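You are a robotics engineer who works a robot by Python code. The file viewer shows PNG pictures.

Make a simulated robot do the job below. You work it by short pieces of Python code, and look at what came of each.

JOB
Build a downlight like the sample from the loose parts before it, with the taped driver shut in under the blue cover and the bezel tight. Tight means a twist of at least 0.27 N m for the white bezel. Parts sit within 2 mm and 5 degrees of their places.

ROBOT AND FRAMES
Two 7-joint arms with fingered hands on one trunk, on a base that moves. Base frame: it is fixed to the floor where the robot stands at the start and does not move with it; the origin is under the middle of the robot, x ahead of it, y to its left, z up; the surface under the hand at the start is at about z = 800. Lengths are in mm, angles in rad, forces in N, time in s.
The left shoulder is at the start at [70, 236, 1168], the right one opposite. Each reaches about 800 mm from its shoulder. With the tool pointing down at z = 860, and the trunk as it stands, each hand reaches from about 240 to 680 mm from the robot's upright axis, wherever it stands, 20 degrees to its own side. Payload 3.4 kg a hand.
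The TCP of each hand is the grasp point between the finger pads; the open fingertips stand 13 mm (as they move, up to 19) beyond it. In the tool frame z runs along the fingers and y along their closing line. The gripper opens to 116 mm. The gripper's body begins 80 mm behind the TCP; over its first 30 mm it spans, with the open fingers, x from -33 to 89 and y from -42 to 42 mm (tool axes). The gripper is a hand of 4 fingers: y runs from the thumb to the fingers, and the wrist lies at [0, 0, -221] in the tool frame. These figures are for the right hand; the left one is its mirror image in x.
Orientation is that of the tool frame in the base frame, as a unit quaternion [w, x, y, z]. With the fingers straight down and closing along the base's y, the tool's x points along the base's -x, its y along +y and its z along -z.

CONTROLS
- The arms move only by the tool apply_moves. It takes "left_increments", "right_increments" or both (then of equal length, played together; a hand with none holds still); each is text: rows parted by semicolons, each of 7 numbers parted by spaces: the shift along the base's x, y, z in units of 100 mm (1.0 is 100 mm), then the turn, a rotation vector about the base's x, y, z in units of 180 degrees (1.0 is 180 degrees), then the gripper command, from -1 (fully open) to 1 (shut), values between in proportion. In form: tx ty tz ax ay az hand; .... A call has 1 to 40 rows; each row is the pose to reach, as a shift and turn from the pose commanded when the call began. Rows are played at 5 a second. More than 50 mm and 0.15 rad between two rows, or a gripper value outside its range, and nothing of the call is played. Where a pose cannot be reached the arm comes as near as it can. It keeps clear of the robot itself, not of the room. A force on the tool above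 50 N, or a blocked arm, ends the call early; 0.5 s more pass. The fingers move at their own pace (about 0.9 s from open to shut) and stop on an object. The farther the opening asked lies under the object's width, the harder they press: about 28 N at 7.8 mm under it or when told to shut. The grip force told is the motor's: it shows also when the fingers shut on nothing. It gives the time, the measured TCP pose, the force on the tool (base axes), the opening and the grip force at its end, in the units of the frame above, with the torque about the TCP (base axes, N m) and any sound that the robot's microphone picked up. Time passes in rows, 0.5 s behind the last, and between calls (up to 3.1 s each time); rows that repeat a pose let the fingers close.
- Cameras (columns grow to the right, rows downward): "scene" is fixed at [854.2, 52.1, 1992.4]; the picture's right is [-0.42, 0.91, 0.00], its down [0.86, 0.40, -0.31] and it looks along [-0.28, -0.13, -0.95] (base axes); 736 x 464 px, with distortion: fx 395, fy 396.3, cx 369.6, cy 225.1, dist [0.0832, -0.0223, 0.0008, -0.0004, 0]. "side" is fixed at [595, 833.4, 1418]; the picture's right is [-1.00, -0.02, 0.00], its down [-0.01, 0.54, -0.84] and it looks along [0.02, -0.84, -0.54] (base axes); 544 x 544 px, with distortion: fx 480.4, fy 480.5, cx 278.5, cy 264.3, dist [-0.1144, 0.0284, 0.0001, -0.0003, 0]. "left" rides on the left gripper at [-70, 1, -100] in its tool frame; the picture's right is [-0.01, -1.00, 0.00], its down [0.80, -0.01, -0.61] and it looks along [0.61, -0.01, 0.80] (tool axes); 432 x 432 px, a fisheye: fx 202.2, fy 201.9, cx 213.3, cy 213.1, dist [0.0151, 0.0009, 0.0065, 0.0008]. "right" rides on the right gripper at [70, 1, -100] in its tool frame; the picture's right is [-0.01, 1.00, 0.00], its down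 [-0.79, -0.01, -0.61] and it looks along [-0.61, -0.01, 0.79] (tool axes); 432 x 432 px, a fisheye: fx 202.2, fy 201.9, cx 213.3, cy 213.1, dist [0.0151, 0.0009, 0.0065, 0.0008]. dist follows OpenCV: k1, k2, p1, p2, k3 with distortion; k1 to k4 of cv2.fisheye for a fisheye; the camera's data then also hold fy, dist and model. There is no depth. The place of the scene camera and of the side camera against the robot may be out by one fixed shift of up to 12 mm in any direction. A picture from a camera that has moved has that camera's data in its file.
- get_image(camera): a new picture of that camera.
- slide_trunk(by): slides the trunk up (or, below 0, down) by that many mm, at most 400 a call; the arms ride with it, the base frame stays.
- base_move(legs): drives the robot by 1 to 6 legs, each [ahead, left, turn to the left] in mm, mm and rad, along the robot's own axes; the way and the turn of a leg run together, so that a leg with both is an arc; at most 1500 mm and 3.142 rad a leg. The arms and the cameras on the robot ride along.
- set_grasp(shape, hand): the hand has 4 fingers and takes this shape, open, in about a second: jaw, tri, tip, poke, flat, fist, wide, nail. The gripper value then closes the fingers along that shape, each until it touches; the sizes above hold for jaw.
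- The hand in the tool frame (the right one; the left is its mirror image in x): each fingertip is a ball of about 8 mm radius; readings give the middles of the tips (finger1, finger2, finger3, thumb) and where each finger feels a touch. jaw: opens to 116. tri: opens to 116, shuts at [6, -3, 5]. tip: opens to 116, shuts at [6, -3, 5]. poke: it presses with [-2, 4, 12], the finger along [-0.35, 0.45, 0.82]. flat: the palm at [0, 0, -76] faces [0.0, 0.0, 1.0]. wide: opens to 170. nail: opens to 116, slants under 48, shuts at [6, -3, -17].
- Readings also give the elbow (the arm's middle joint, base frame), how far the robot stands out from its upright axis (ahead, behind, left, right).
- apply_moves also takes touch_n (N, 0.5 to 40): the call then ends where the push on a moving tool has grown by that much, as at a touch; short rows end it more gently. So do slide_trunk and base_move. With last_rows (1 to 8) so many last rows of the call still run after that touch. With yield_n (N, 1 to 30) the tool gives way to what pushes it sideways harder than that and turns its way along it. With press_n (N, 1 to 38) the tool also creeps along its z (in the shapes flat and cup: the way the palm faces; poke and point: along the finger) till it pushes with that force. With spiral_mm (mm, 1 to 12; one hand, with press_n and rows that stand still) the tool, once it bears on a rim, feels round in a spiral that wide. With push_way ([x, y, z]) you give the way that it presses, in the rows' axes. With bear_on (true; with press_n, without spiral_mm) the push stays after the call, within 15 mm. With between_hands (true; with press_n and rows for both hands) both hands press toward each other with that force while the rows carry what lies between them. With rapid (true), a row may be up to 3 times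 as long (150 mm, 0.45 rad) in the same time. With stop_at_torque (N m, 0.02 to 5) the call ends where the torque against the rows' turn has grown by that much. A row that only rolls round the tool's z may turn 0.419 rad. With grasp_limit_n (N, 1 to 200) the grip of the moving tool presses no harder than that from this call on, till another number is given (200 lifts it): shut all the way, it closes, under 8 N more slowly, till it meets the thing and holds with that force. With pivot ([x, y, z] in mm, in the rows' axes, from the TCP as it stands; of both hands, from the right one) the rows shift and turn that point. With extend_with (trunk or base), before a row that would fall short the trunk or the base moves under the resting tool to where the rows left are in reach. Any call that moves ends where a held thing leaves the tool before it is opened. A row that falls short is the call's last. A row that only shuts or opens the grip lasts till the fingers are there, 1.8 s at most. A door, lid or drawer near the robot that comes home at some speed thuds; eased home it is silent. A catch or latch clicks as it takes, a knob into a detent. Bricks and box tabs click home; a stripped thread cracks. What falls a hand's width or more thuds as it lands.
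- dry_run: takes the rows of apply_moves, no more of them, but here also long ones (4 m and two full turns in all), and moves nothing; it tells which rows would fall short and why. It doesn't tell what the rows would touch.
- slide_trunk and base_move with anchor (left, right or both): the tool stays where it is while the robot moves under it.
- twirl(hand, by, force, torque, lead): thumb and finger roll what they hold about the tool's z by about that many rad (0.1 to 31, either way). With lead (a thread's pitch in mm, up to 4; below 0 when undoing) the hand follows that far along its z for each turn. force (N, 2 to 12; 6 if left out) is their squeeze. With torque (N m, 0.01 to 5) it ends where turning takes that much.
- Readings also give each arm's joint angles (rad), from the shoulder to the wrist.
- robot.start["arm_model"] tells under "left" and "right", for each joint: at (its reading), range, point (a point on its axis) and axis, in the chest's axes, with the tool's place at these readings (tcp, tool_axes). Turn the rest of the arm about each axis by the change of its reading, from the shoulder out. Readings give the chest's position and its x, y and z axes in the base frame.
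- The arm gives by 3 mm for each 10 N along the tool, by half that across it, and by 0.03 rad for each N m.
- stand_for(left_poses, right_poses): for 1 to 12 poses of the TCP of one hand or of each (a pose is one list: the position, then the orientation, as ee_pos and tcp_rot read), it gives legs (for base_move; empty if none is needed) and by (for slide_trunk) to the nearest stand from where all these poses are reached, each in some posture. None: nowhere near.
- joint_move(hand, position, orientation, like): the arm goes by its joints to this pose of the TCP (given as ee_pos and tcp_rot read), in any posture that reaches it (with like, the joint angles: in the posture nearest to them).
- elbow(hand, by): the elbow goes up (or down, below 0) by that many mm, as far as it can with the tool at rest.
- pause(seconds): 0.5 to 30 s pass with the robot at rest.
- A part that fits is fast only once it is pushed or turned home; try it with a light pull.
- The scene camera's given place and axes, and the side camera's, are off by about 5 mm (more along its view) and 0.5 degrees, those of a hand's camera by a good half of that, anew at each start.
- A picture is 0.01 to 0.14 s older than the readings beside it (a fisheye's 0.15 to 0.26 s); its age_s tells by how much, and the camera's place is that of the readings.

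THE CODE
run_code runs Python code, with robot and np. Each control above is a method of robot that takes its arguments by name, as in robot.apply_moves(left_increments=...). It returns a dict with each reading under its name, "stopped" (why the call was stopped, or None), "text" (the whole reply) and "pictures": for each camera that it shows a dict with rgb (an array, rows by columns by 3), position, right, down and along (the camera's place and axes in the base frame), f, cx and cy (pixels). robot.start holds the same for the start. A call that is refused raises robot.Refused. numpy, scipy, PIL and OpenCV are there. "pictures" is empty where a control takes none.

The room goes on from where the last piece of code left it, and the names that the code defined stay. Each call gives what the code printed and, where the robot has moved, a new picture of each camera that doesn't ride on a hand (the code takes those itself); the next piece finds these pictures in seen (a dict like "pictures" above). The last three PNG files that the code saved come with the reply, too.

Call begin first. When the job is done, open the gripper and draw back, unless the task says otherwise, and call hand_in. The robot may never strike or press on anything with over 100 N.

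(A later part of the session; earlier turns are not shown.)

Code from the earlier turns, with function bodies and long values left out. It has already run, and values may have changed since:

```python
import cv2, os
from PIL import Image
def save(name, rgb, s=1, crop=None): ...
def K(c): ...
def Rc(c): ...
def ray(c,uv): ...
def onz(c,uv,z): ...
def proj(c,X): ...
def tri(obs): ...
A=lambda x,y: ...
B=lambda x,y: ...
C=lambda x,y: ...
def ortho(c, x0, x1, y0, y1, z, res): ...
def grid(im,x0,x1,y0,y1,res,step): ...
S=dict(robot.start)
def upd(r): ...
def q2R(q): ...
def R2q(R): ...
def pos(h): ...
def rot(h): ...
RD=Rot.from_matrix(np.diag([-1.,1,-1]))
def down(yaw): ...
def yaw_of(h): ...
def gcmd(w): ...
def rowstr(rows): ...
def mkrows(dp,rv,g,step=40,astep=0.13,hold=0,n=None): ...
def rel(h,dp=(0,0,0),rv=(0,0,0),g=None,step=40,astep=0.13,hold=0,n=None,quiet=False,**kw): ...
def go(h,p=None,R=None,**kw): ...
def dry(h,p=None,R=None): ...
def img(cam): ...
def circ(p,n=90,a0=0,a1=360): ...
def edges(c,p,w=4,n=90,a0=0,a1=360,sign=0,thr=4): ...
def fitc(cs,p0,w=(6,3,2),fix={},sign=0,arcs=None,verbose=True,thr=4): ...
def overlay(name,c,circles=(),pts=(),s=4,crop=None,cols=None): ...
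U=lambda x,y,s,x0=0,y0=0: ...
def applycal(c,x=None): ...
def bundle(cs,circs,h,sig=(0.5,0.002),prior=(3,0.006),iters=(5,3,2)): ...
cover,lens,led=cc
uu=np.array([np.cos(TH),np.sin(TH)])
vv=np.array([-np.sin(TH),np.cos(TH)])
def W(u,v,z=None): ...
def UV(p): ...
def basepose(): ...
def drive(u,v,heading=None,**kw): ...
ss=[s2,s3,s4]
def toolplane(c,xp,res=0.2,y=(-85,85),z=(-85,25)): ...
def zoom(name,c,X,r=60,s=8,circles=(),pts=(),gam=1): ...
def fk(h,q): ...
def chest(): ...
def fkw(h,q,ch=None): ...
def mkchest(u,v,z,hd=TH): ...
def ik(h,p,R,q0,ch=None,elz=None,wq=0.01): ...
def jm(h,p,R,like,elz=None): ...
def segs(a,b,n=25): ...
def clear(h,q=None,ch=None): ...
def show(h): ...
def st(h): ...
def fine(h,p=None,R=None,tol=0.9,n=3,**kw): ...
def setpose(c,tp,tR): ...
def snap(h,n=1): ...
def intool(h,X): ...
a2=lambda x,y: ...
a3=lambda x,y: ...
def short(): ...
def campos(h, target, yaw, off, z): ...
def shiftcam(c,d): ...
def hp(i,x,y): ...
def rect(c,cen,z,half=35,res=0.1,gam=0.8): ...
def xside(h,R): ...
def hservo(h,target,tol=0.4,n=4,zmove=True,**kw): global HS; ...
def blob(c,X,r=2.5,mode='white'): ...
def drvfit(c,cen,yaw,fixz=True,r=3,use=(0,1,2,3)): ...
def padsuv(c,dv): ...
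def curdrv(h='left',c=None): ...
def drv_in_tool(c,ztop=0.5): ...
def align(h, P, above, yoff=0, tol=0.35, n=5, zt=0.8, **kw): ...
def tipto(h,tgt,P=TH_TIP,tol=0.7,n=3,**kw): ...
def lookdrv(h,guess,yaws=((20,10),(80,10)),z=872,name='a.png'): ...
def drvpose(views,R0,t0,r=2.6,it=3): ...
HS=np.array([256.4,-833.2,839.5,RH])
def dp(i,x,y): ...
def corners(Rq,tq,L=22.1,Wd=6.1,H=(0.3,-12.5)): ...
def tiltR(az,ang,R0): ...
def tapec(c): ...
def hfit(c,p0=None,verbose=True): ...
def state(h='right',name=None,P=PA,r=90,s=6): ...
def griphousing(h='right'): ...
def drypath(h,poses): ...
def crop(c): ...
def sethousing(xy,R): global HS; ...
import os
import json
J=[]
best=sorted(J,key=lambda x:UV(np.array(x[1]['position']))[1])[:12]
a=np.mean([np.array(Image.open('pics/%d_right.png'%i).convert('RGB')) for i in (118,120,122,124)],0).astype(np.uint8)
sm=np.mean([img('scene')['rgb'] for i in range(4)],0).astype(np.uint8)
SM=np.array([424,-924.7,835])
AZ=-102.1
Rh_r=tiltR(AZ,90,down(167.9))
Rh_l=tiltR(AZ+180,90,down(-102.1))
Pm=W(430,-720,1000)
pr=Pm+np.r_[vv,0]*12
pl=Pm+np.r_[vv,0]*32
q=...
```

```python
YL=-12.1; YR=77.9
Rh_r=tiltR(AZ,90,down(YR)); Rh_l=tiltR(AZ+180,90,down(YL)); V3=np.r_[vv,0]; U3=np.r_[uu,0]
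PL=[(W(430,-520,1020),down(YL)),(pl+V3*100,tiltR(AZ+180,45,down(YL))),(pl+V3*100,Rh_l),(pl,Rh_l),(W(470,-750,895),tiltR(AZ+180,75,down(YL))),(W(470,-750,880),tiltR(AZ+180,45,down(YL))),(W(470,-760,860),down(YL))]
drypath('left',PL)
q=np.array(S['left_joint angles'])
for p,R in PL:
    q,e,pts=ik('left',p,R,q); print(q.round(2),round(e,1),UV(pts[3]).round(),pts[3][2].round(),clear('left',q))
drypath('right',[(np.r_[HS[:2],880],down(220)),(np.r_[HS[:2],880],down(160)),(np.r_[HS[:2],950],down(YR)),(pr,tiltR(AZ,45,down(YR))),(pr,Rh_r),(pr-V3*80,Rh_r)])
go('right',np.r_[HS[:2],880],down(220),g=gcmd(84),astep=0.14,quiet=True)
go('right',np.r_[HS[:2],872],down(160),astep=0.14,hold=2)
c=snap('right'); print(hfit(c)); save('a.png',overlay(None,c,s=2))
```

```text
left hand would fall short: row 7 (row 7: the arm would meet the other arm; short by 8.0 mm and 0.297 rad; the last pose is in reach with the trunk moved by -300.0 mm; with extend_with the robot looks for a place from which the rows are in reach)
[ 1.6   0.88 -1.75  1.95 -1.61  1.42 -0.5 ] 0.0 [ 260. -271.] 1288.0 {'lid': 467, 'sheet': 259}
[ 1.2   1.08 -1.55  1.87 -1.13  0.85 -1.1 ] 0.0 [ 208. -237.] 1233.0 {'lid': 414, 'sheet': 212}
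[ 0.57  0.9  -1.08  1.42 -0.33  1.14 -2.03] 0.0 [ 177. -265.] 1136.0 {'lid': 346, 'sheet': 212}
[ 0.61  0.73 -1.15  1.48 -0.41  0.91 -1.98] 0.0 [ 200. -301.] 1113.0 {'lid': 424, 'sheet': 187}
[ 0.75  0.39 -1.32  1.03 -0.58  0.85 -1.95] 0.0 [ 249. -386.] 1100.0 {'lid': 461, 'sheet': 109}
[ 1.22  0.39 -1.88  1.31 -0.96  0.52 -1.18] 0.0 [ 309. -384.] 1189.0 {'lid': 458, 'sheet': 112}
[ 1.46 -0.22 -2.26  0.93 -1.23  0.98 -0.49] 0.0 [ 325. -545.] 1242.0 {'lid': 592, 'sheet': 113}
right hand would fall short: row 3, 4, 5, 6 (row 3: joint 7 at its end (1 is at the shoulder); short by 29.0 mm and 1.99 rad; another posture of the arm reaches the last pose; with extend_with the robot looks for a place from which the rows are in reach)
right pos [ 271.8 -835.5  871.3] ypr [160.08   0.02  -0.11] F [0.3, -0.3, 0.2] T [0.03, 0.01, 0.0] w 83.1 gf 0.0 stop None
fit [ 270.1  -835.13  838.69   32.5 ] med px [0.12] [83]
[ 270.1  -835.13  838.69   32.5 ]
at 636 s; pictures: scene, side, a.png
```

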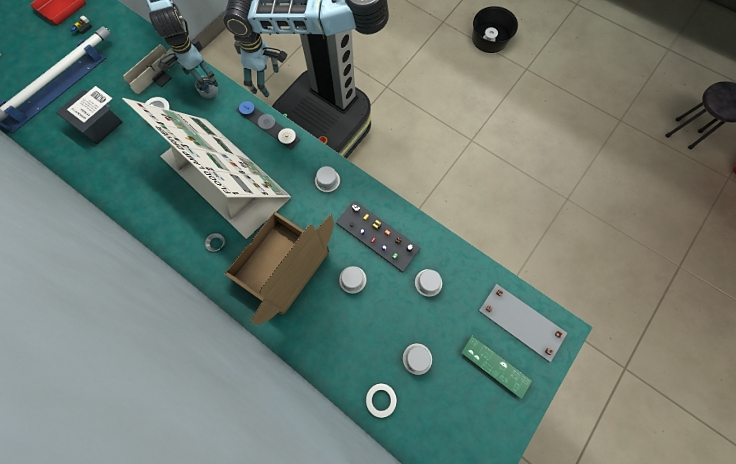

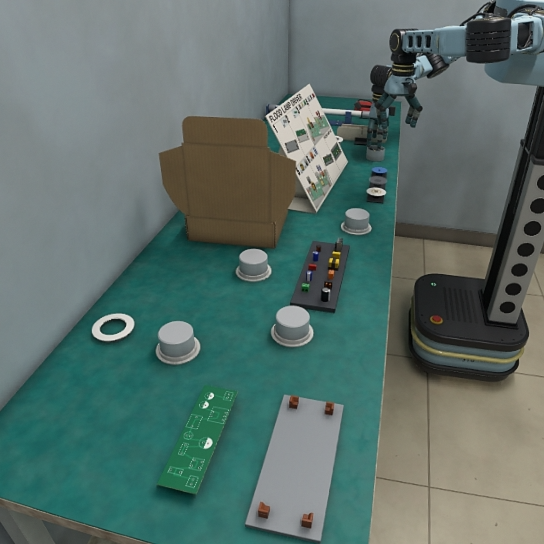

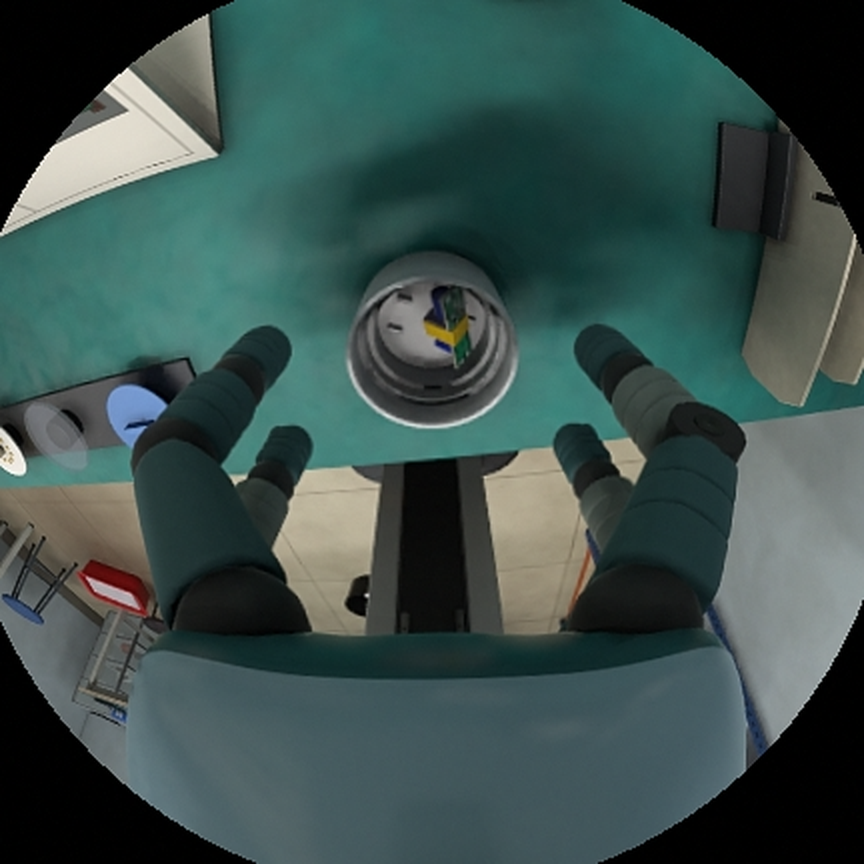

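```python
drypath('right',[(np.r_[HS[:2],950],down(YR)),(pr,tiltR(AZ,45,down(YR))),(pr,Rh_r),(pr-V3*80,Rh_r)])
griphousing('right')
rel('right',[0,0,60],step=10,hold=1)
c=snap('right'); hs=hfit(c,np.r_[pos('right')[:2],pos('right')[2]+12,32.5]); print(intool('right',hs[:3])); save('a.png',overlay(None,c,s=2))
```

```text
every row is in reach
  err [ -1.58   0.65 -34.59] rim [ 270.12 -835.13  838.71]
  err [ 0.89 -1.49 -1.05] rim [ 269.79 -836.57  839.15]
  err [  0.87  -1.48 -11.08] rim [ 269.77 -836.56  839.12]
  err [-0.38  0.88  1.68] rim [ 269.32 -835.9   840.58]
  err [0.06 0.01 0.24] rim [ 269.05 -835.67  840.34]
right pos [ 269.2 -835.4  827.9] ypr [160.08   0.02  -0.11] F [0.0, 0.1, 0.1] T [-0.01, 0.02, 0.01] w 46.8 gf 13.6 stop None
[[15.6, 27.6, 0.6], [-16.0, 26.3, 2.8], [-15.6, -25.8, 3.5], [16.3, -27.1, 2.7]]
right pos [ 270.2 -834.6  888. ] ypr [160.08  -0.09  -0.13] F [0.8, 0.4, -0.7] T [-0.02, 0.01, 0.01] w 46.7 gf 14.1 stop None
fit [ 269.88 -834.8   899.86   32.5 ] med px [0.15] [47]
[ -0.2    0.31 -11.86]
at 644 s; pictures: scene, side, a.png
```

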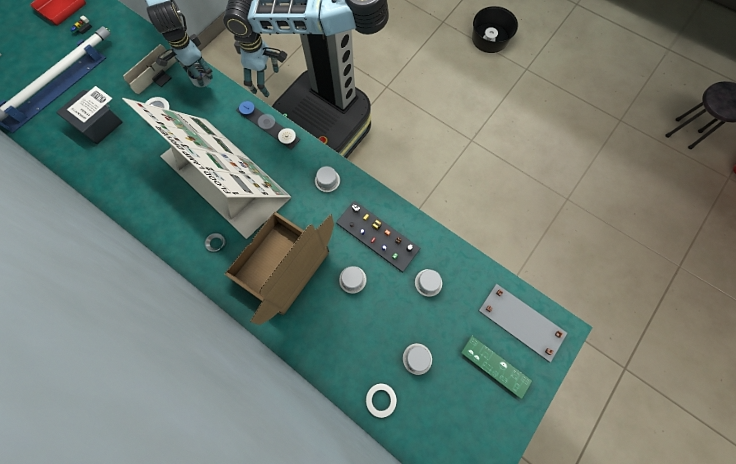

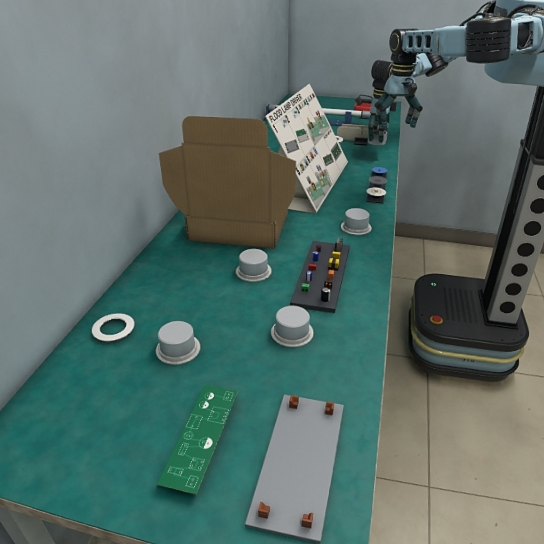

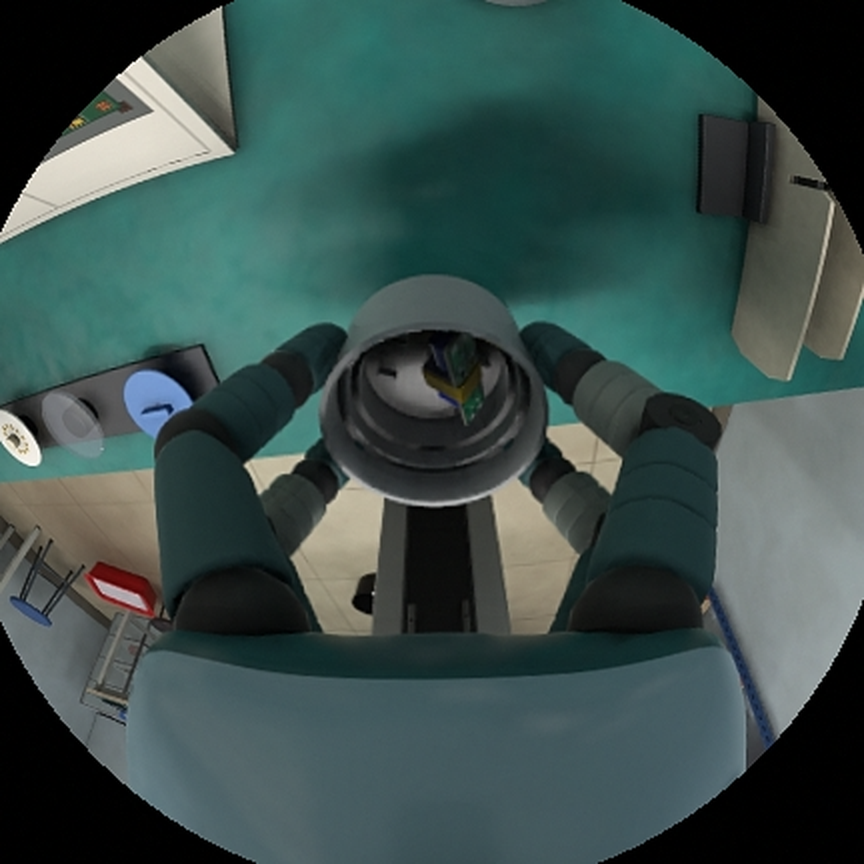

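```python
TA=80
Rh_r=tiltR(AZ,TA,down(YR)); Rh_l=tiltR(AZ+180,180-TA,down(YL))
ax=Rh_r.apply([0,0,1]); print(ax,Rh_l.apply([0,0,1]))
pr=W(440,-730,1010); pl=pr+ax*20
drypath('left',[(W(430,-500,1020),down(YL)),(pl+ax*150,tiltR(AZ+180,45,down(YL))),(pl+ax*150,Rh_l),(pl,Rh_l)])
go('left',W(430,-500,1030),down(YL),g=gcmd(84),astep=0.14,quiet=True)
go('left',pl+ax*150,tiltR(AZ+180,50,down(YL)),astep=0.12,quiet=True)
go('left',pl+ax*150,Rh_l,astep=0.12,hold=1); st('left')
go('right',W(440,-760,980),down(YR),astep=0.1,step=20,quiet=True)
go('right',pr,tiltR(AZ,45,down(YR)),astep=0.08,step=20,quiet=True)
go('right',pr,Rh_r,astep=0.06,step=20,hold=2); st('right')
save('a.png',np.hstack([overlay(None,snap('right'),s=2),overlay(None,snap('left'),s=2)]))
```

```text
[ 0.21  0.96 -0.17] [-0.21 -0.96  0.17]
every row is in reach
left pos [ 313.1 -643.3  979.4] ypr [   2.33   11.37 -100.27] F [1.1, -0.5, -0.8] T [0.02, -0.01, 0.01] w 85.0 gf 0.0 stop None
   elbow [ 193.26 -292.28] 1120.4 {'lid': 336, 'sheet': 200} [0.635, 0.794, -1.23, 1.121, -0.103, 1.388, -2.218] chest z 1284.6
right pos [ 278.3 -807.  1010.4] ypr [ 87.72 -11.85  79.78] F [0.1, -1.0, -1.0] T [-0.02, 0.0, 0.0] w 46.4 gf 13.6 stop None
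   elbow [  156.8  -1072.05] 1061.2 {'lid': 687, 'sheet': 188} [0.278, 0.557, -0.503, 1.623, -1.168, 1.124, 0.127] chest z 1285.2
at 662 s; pictures: scene, side, a.png
```

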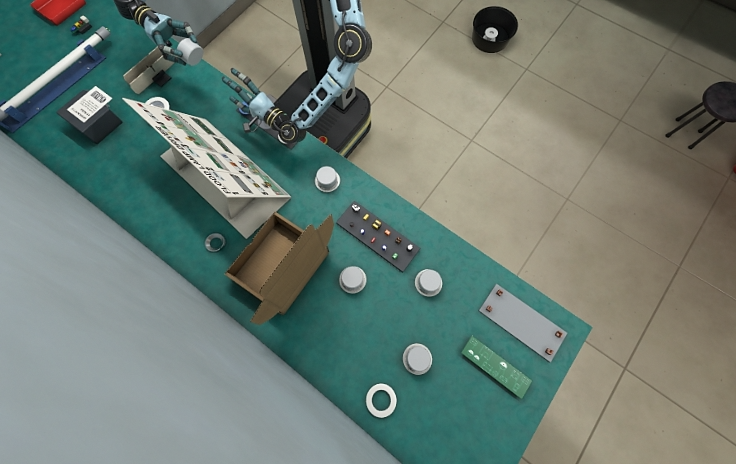

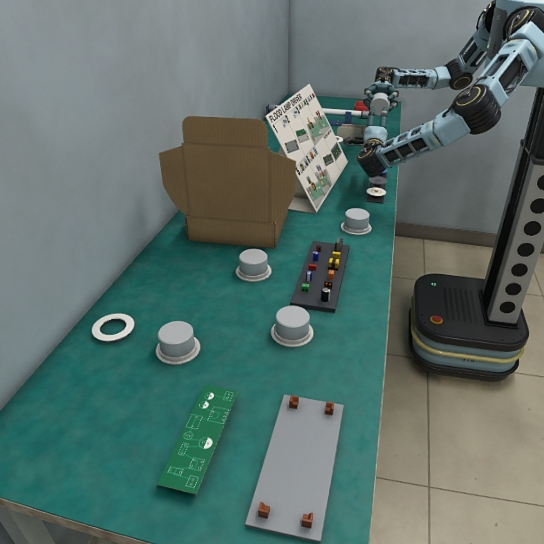

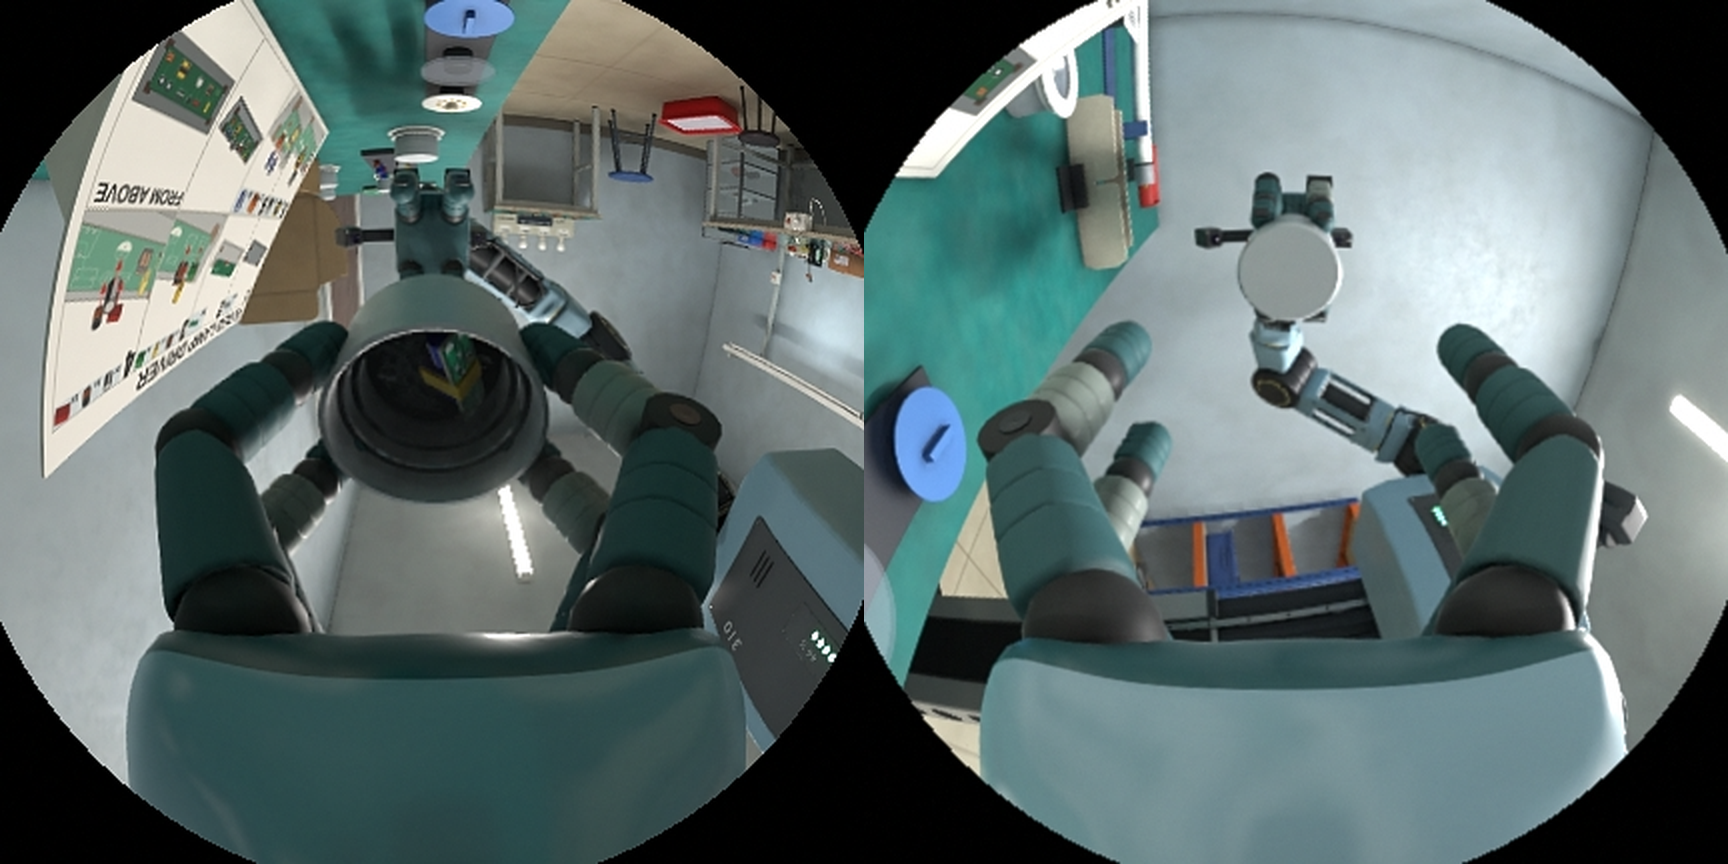

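```python
def toolcam(c): return setpose(c,np.zeros(3),RD)   # tool pointing down at the origin
def t2d(X): return RD.apply(X)
def basefit(h,guess,r=None,sign=0,arcs=None,w=(6,3,2)):
    c=snap(h); ct=toolcam(c); p=np.r_[t2d(guess),32 if r is None else r]
    p=fitc([ct],p,w=w,sign=sign,fix={3:p[3]},arcs=arcs)
    return c,ct,p,RD.inv().apply(p[:3])
ax=rot('right').apply([0,0,1]); base=pos('right')+ax*28
Rl=rot('right')*Rh_r.inv()*Rh_l
go('left',base+ax*40,Rl,step=20,hold=2)
g=intool('left',base); print('expected',g)
c,ct,p,t=basefit('left',g,32.0); print(t)
save('a.png',zoom(None,ct,p[:3],r=90,s=6,circles=[p,np.r_[t2d(g),32]]))
```

```text
left pos [ 289.2 -740.4  998.9] ypr [   2.54   12.   -100.14] F [0.1, 0.1, 0.5] T [-0.01, 0.0, 0.01] w 85.0 gf 0.1 stop None
expected [-3.33  0.29 40.37]
fit [ -0.04   4.06 -46.4   32.  ] med px [0.34] [82]
[ 0.04  4.06 46.4 ]
None origin 118 79 scale 6
at 665 s; pictures: scene, side, a.png
```

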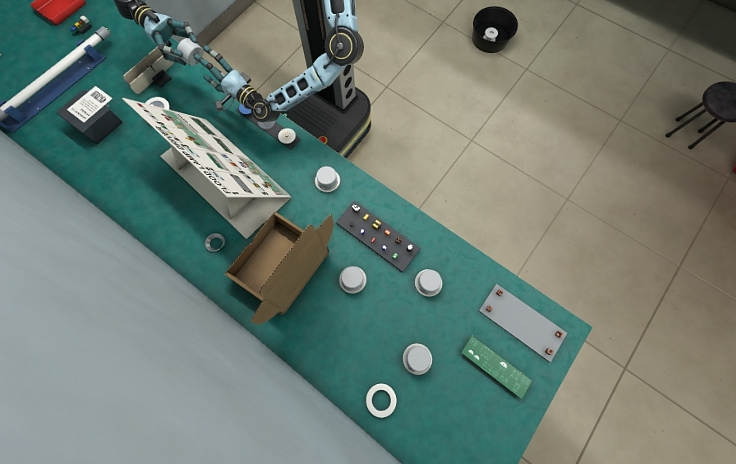

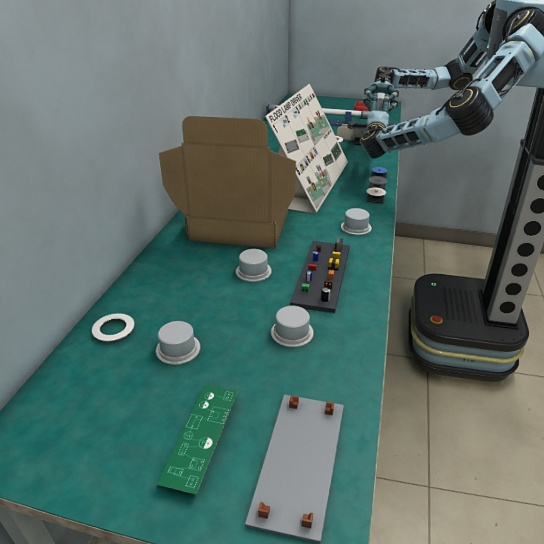

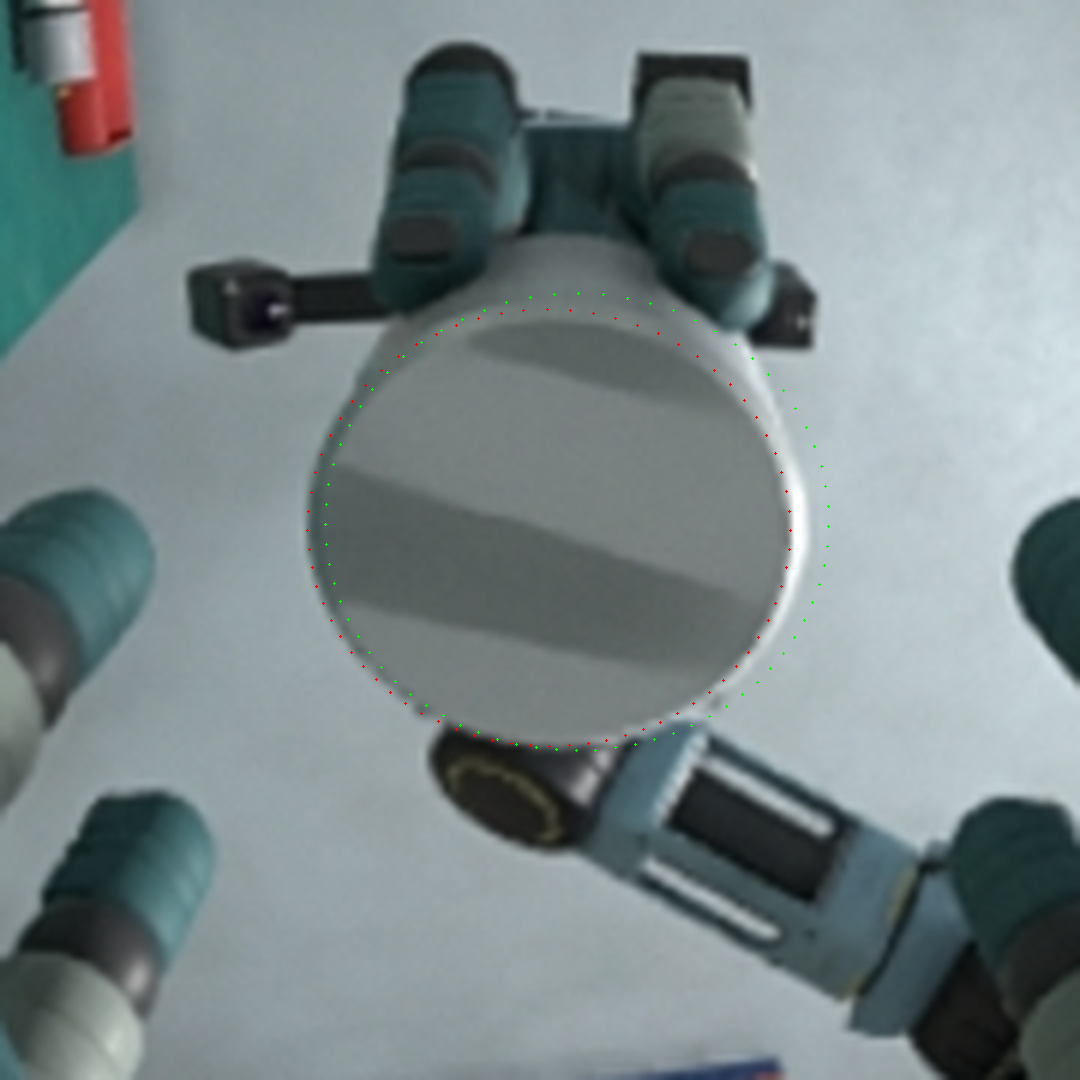

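```python
rel('left',rot('left').apply([-3,2.8,25]),step=10,hold=2)
g=np.array([0,0,16.]); c,ct,p,t=basefit('left',g,31.2,w=(4,3,2)); print(t,intool('left',pos('right')+rot('right').apply([0,0,28])))
im1=zoom(None,ct,p[:3],r=110,s=4,circles=[p,np.r_[t2d(g),31.2]])
rel('left',rot('left').apply([0,np.clip(t[1],-2,2),21]),step=4,hold=2,touch_n=3); show('right')
c=snap('left'); ct=toolcam(c); print(intool('left',pos('right')+rot('right').apply([0,0,28])))
save('a.png',np.hstack([im1,zoom(None,ct,t2d([0,0,-5]),r=110,s=4,circles=[np.r_[t2d([0,0,-5]),31]])]))
save('b.png',overlay(None,snap('right'),s=3))
```

```text
left pos [ 287.8 -765.2 1000.8] ypr [   2.54   12.   -100.14] F [-0.5, -0.2, -0.4] T [-0.01, -0.02, -0.01] w 85.0 gf 0.0 stop None
fit [ -0.43   0.66 -16.55  31.2 ] med px [0.3] [82]
[ 0.43  0.66 16.55] [ 0.59 -1.94 16.28]
None origin 103 78 scale 4
left pos [ 284.5 -788.1 1004.4] ypr [   2.54   12.   -100.14] F [-0.6, -0.3, 0.8] T [0.01, 0.01, -0.03] w 85.0 gf 0.0 stop None
right pos [ 278.2 -807.5 1010.4] ypr [ 87.72 -11.85  79.78] F [0.4, 0.1, -0.5] T [0.0, -0.01, 0.0] w 45.6 gf 14.0 stop None
[ 2.15 -2.36 -6.98]
None origin 104 96 scale 4
at 669 s; pictures: scene, side, a.png, b.png
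```

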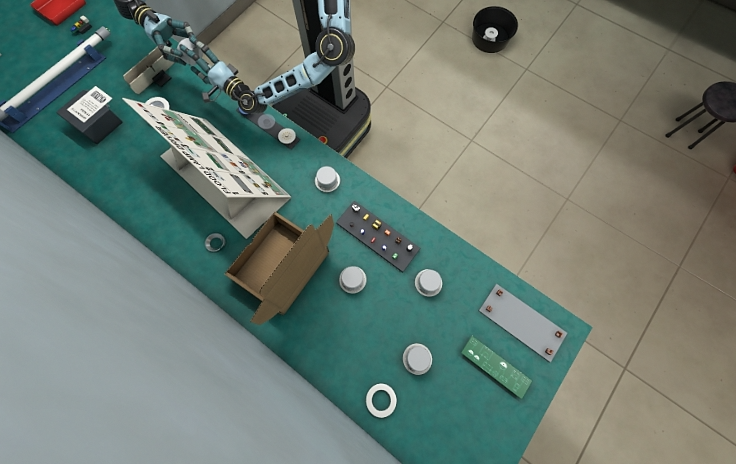

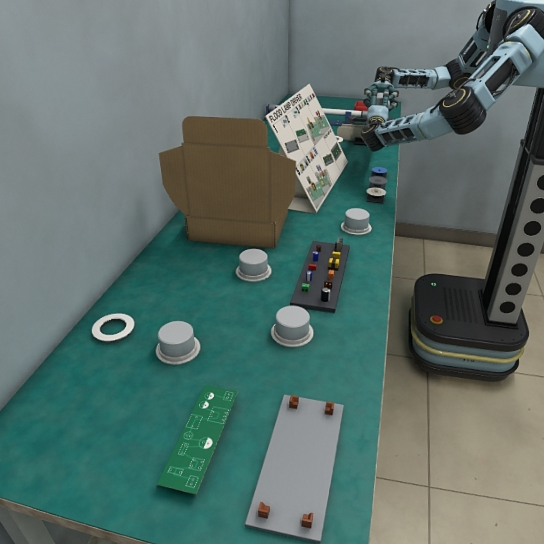

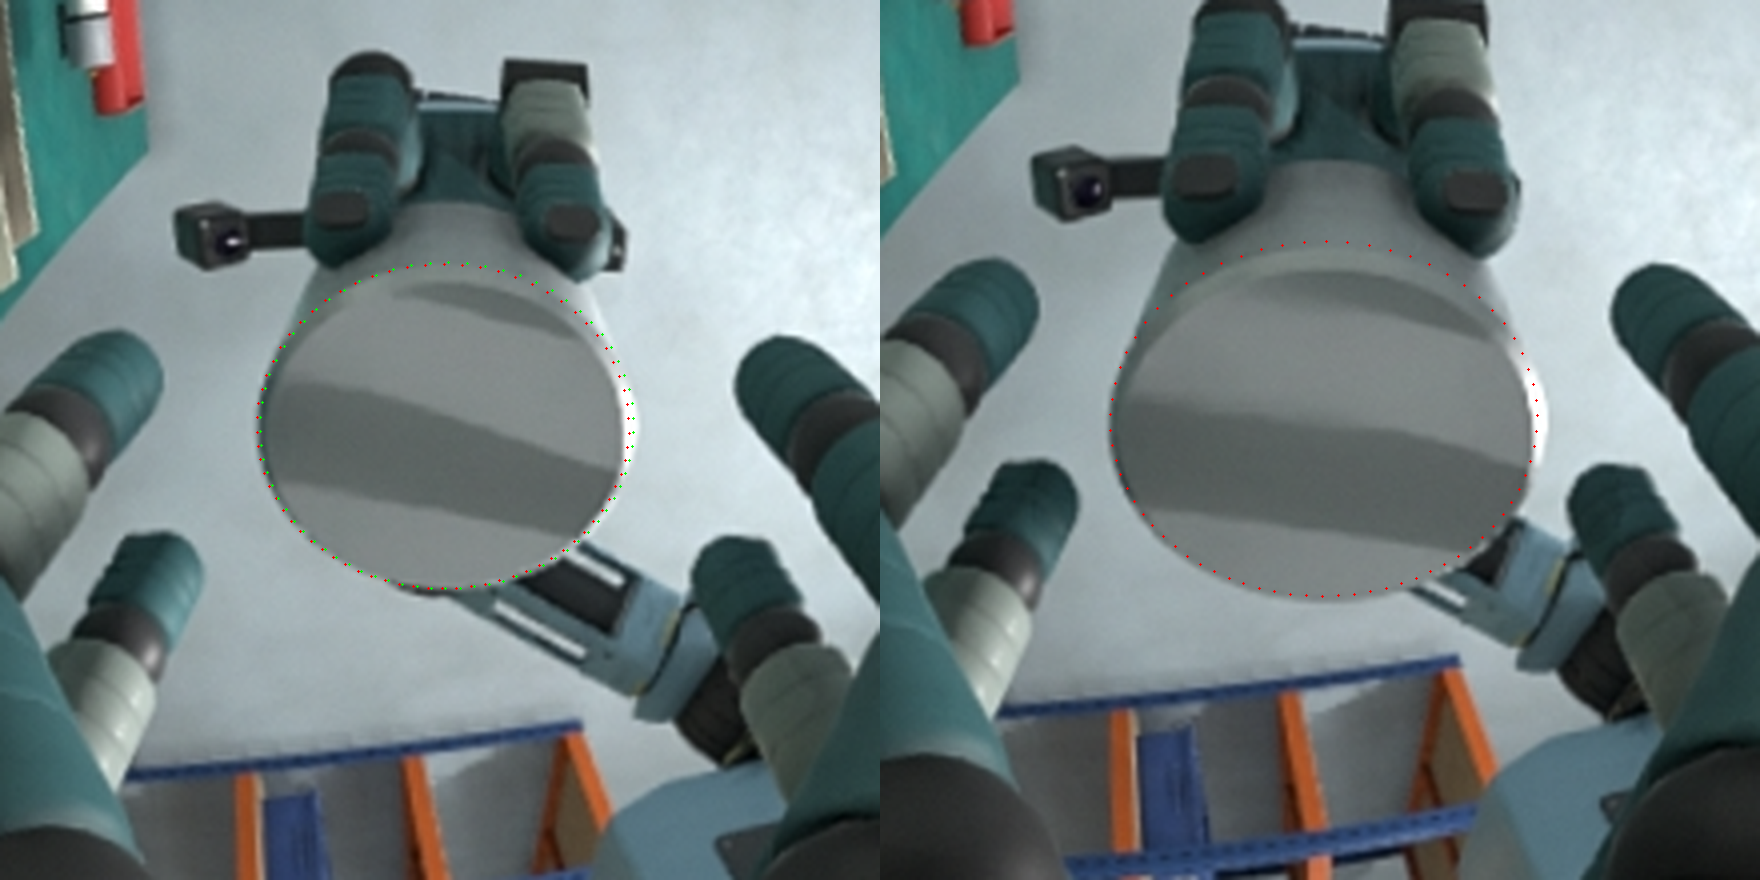

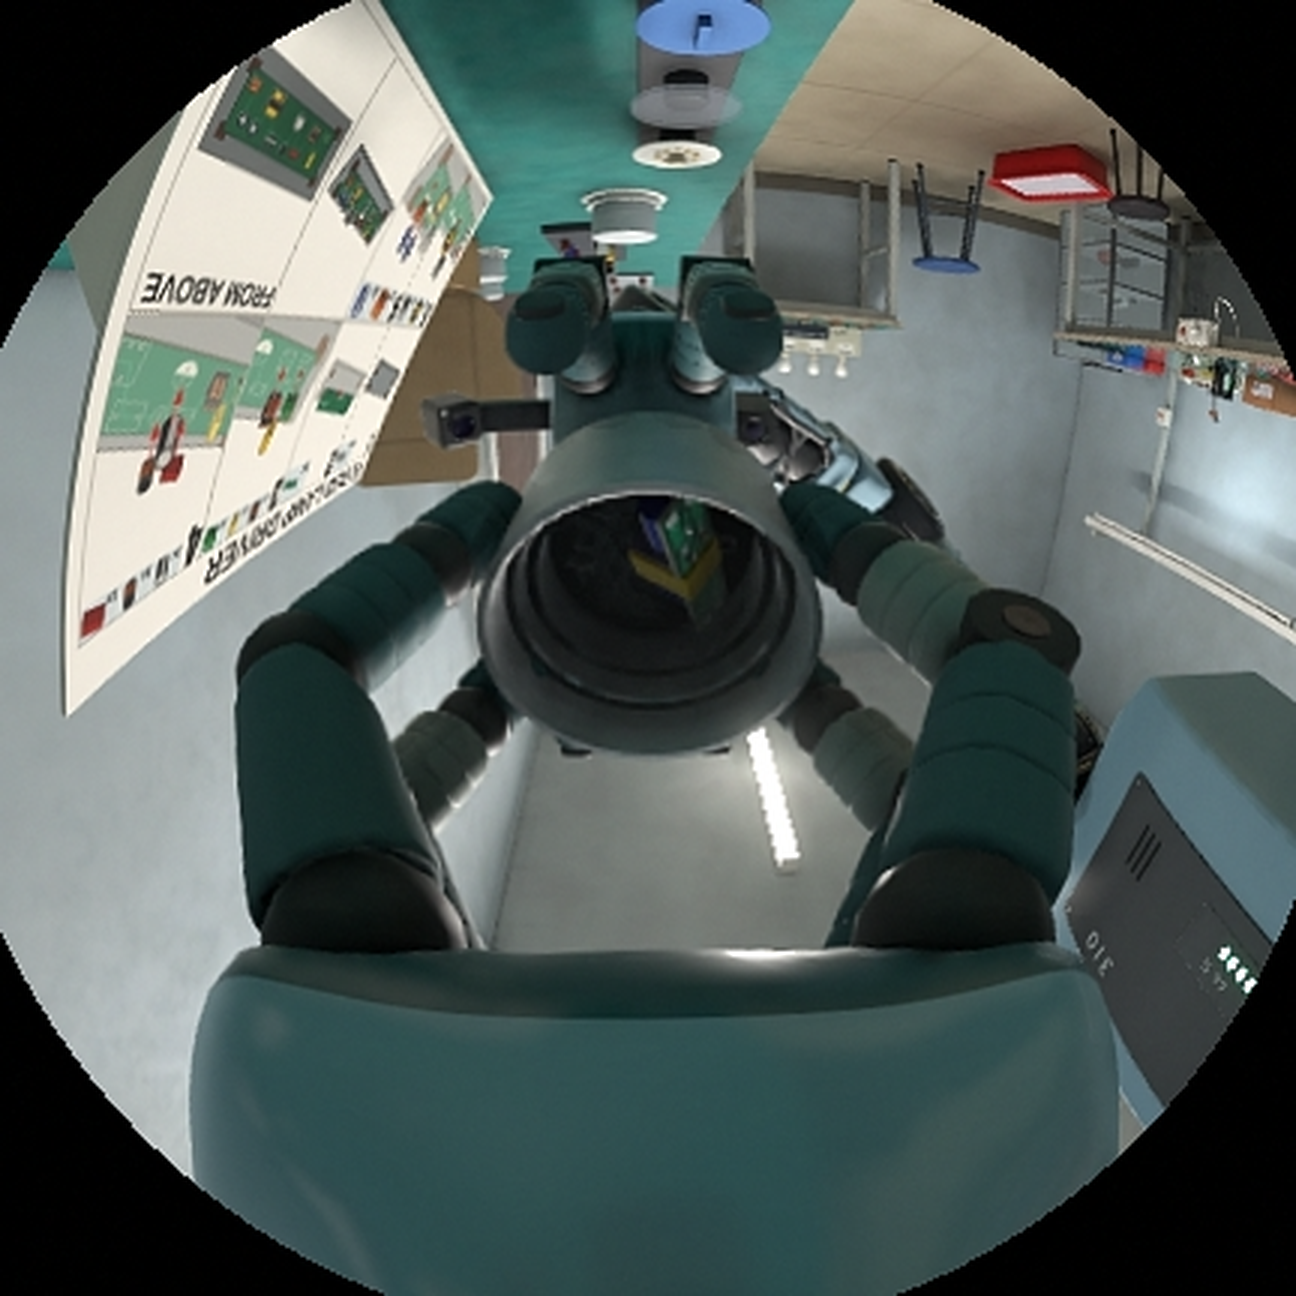

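```python
rel('left',g=gcmd(62),hold=2,quiet=True)
rel('left',g=1,hold=3,grasp_limit_n=14); print(S.get('left_touch'),S['left_fingertips']); show('right'); print(S.get('right_touch'))
save('a.png',np.hstack([overlay(None,snap('right'),s=2),overlay(None,snap('left'),s=2)]))
```

```text
left pos [ 284.4 -788.3 1004.7] ypr [   2.39   12.01 -100.29] F [-0.7, -0.6, 1.4] T [0.0, -0.01, 0.03] w 45.6 gf 13.8 stop None
[[-15.7, 24.8, 3.9], [16.7, 27.4, 3.3], [15.2, -27.1, 3.7], [-16.1, -25.9, 3.7]] [[-18.9, 29.7, 5.4], [19.1, 31.0, 3.9], [18.6, -32.3, 3.5], [-18.8, -30.4, 4.5]]
right pos [ 278.2 -807.2 1010.2] ypr [ 87.72 -11.85  79.78] F [0.0, 0.7, -3.1] T [0.01, 0.01, 0.04] w 46.0 gf 13.8 stop None
[[16.1, 28.1, 2.6], [-16.0, 24.9, 2.1], [-16.0, -24.8, 2.7], [16.5, -26.7, 3.4]]
at 673 s; pictures: scene, side, a.png
```

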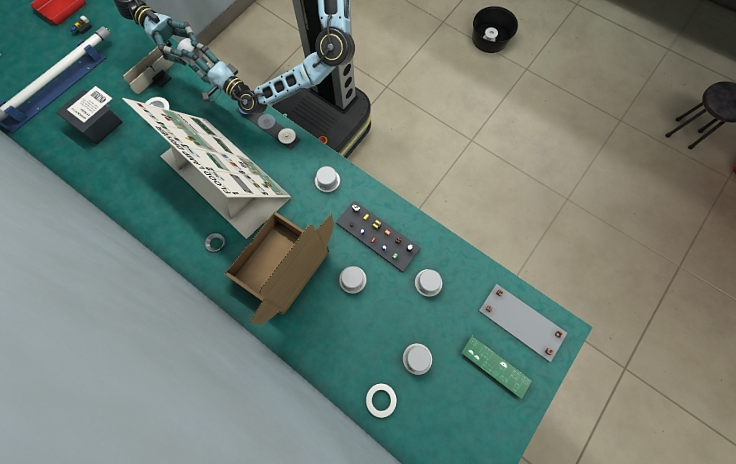

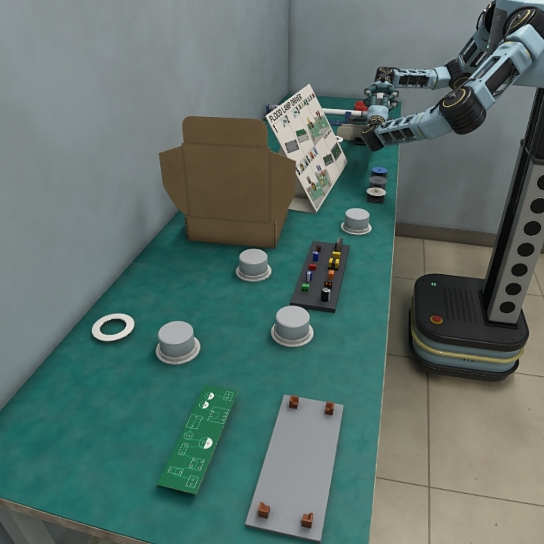

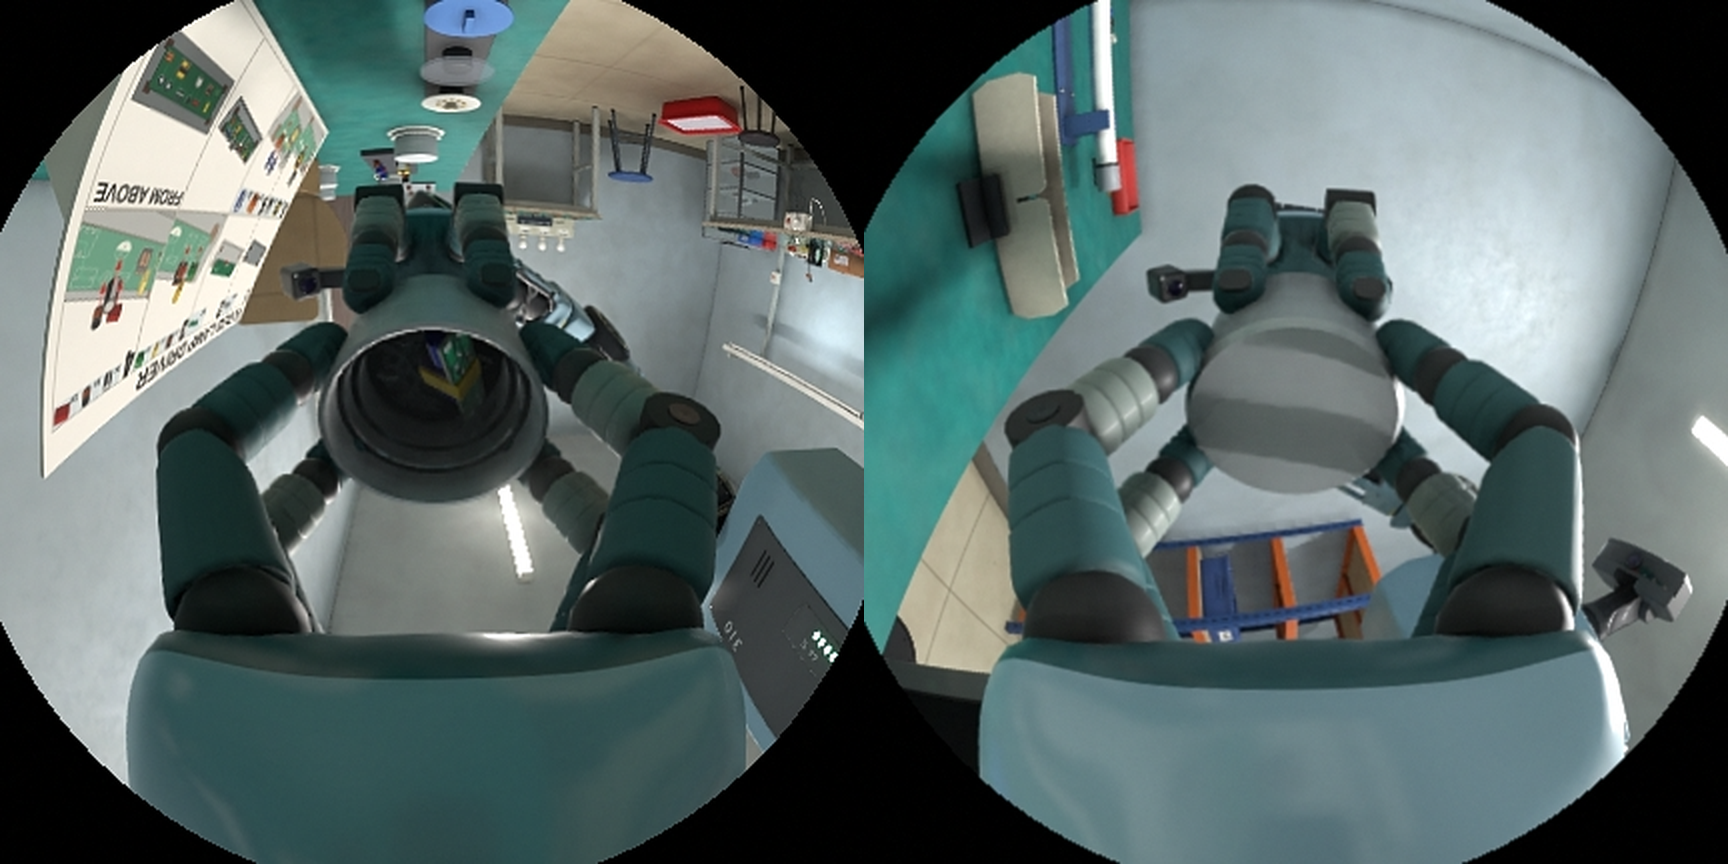

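```python
HO=dict(pr=pos('right').copy(),Rr=rot('right'),pl=pos('left').copy(),Rl=rot('left'))
rel('right',g=gcmd(84),hold=3)
rel('right',-rot('right').apply([0,0,1])*25,step=8,quiet=True)
rel('right',-rot('right').apply([0,0,1])*110,step=25,quiet=True); show('left')
go('right',W(440,-900,1010),tiltR(AZ,30,down(YR)),astep=0.12,step=25,hold=1); st('right')
def lean(a): return tiltR(AZ+180,a,down(YL))
drypath('left',[(W(470,-735,960),lean(90)),(W(470,-735,905),lean(80)),(W(470,-735,885),lean(60)),(W(470,-745,872),lean(40)),(W(470,-755,865),lean(20))])
go('left',W(470,-735,960),lean(88),step=12,astep=0.05,quiet=True)
go('left',W(470,-735,905),lean(78),step=10,astep=0.05,hold=2); st('left')
save('a.png',np.hstack([overlay(None,snap('right'),s=2),overlay(None,snap('left'),s=2)]))
```

```text
right pos [ 278.1 -807.4 1010.5] ypr [ 87.72 -11.85  79.78] F [0.3, -0.2, -1.2] T [0.01, 0.0, -0.03] w 84.0 gf 0.2 stop None
left pos [ 284.5 -788.6 1004.2] ypr [   2.54   12.   -100.14] F [0.0, -0.1, 0.1] T [-0.02, 0.02, 0.0] w 45.5 gf 14.5 stop None
right pos [ 241.3 -972.3 1013.4] ypr [79.34 -6.1  29.52] F [0.1, 0.2, 0.1] T [0.0, -0.01, -0.02] w 84.0 gf 0.1 stop None
   elbow [  173.04 -1158.77] 1159.7 {'lid': 852, 'sheet': 281} [0.546, 1.002, -0.574, 1.895, -1.587, 1.456, 0.616] chest z 1283.7
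every row is in reach
left pos [ 305.6 -818.5  906.5] ypr [ -2.46  11.58 -77.92] F [-0.1, -0.4, 0.1] T [0.02, -0.01, 0.02] w 46.0 gf 14.0 stop None
   elbow [ 256.25 -368.57] 1113.1 {'lid': 444, 'sheet': 110} [0.826, 0.456, -1.464, 1.075, -0.344, 0.85, -2.065] chest z 1283.7
at 685 s; pictures: scene, side, a.png
```

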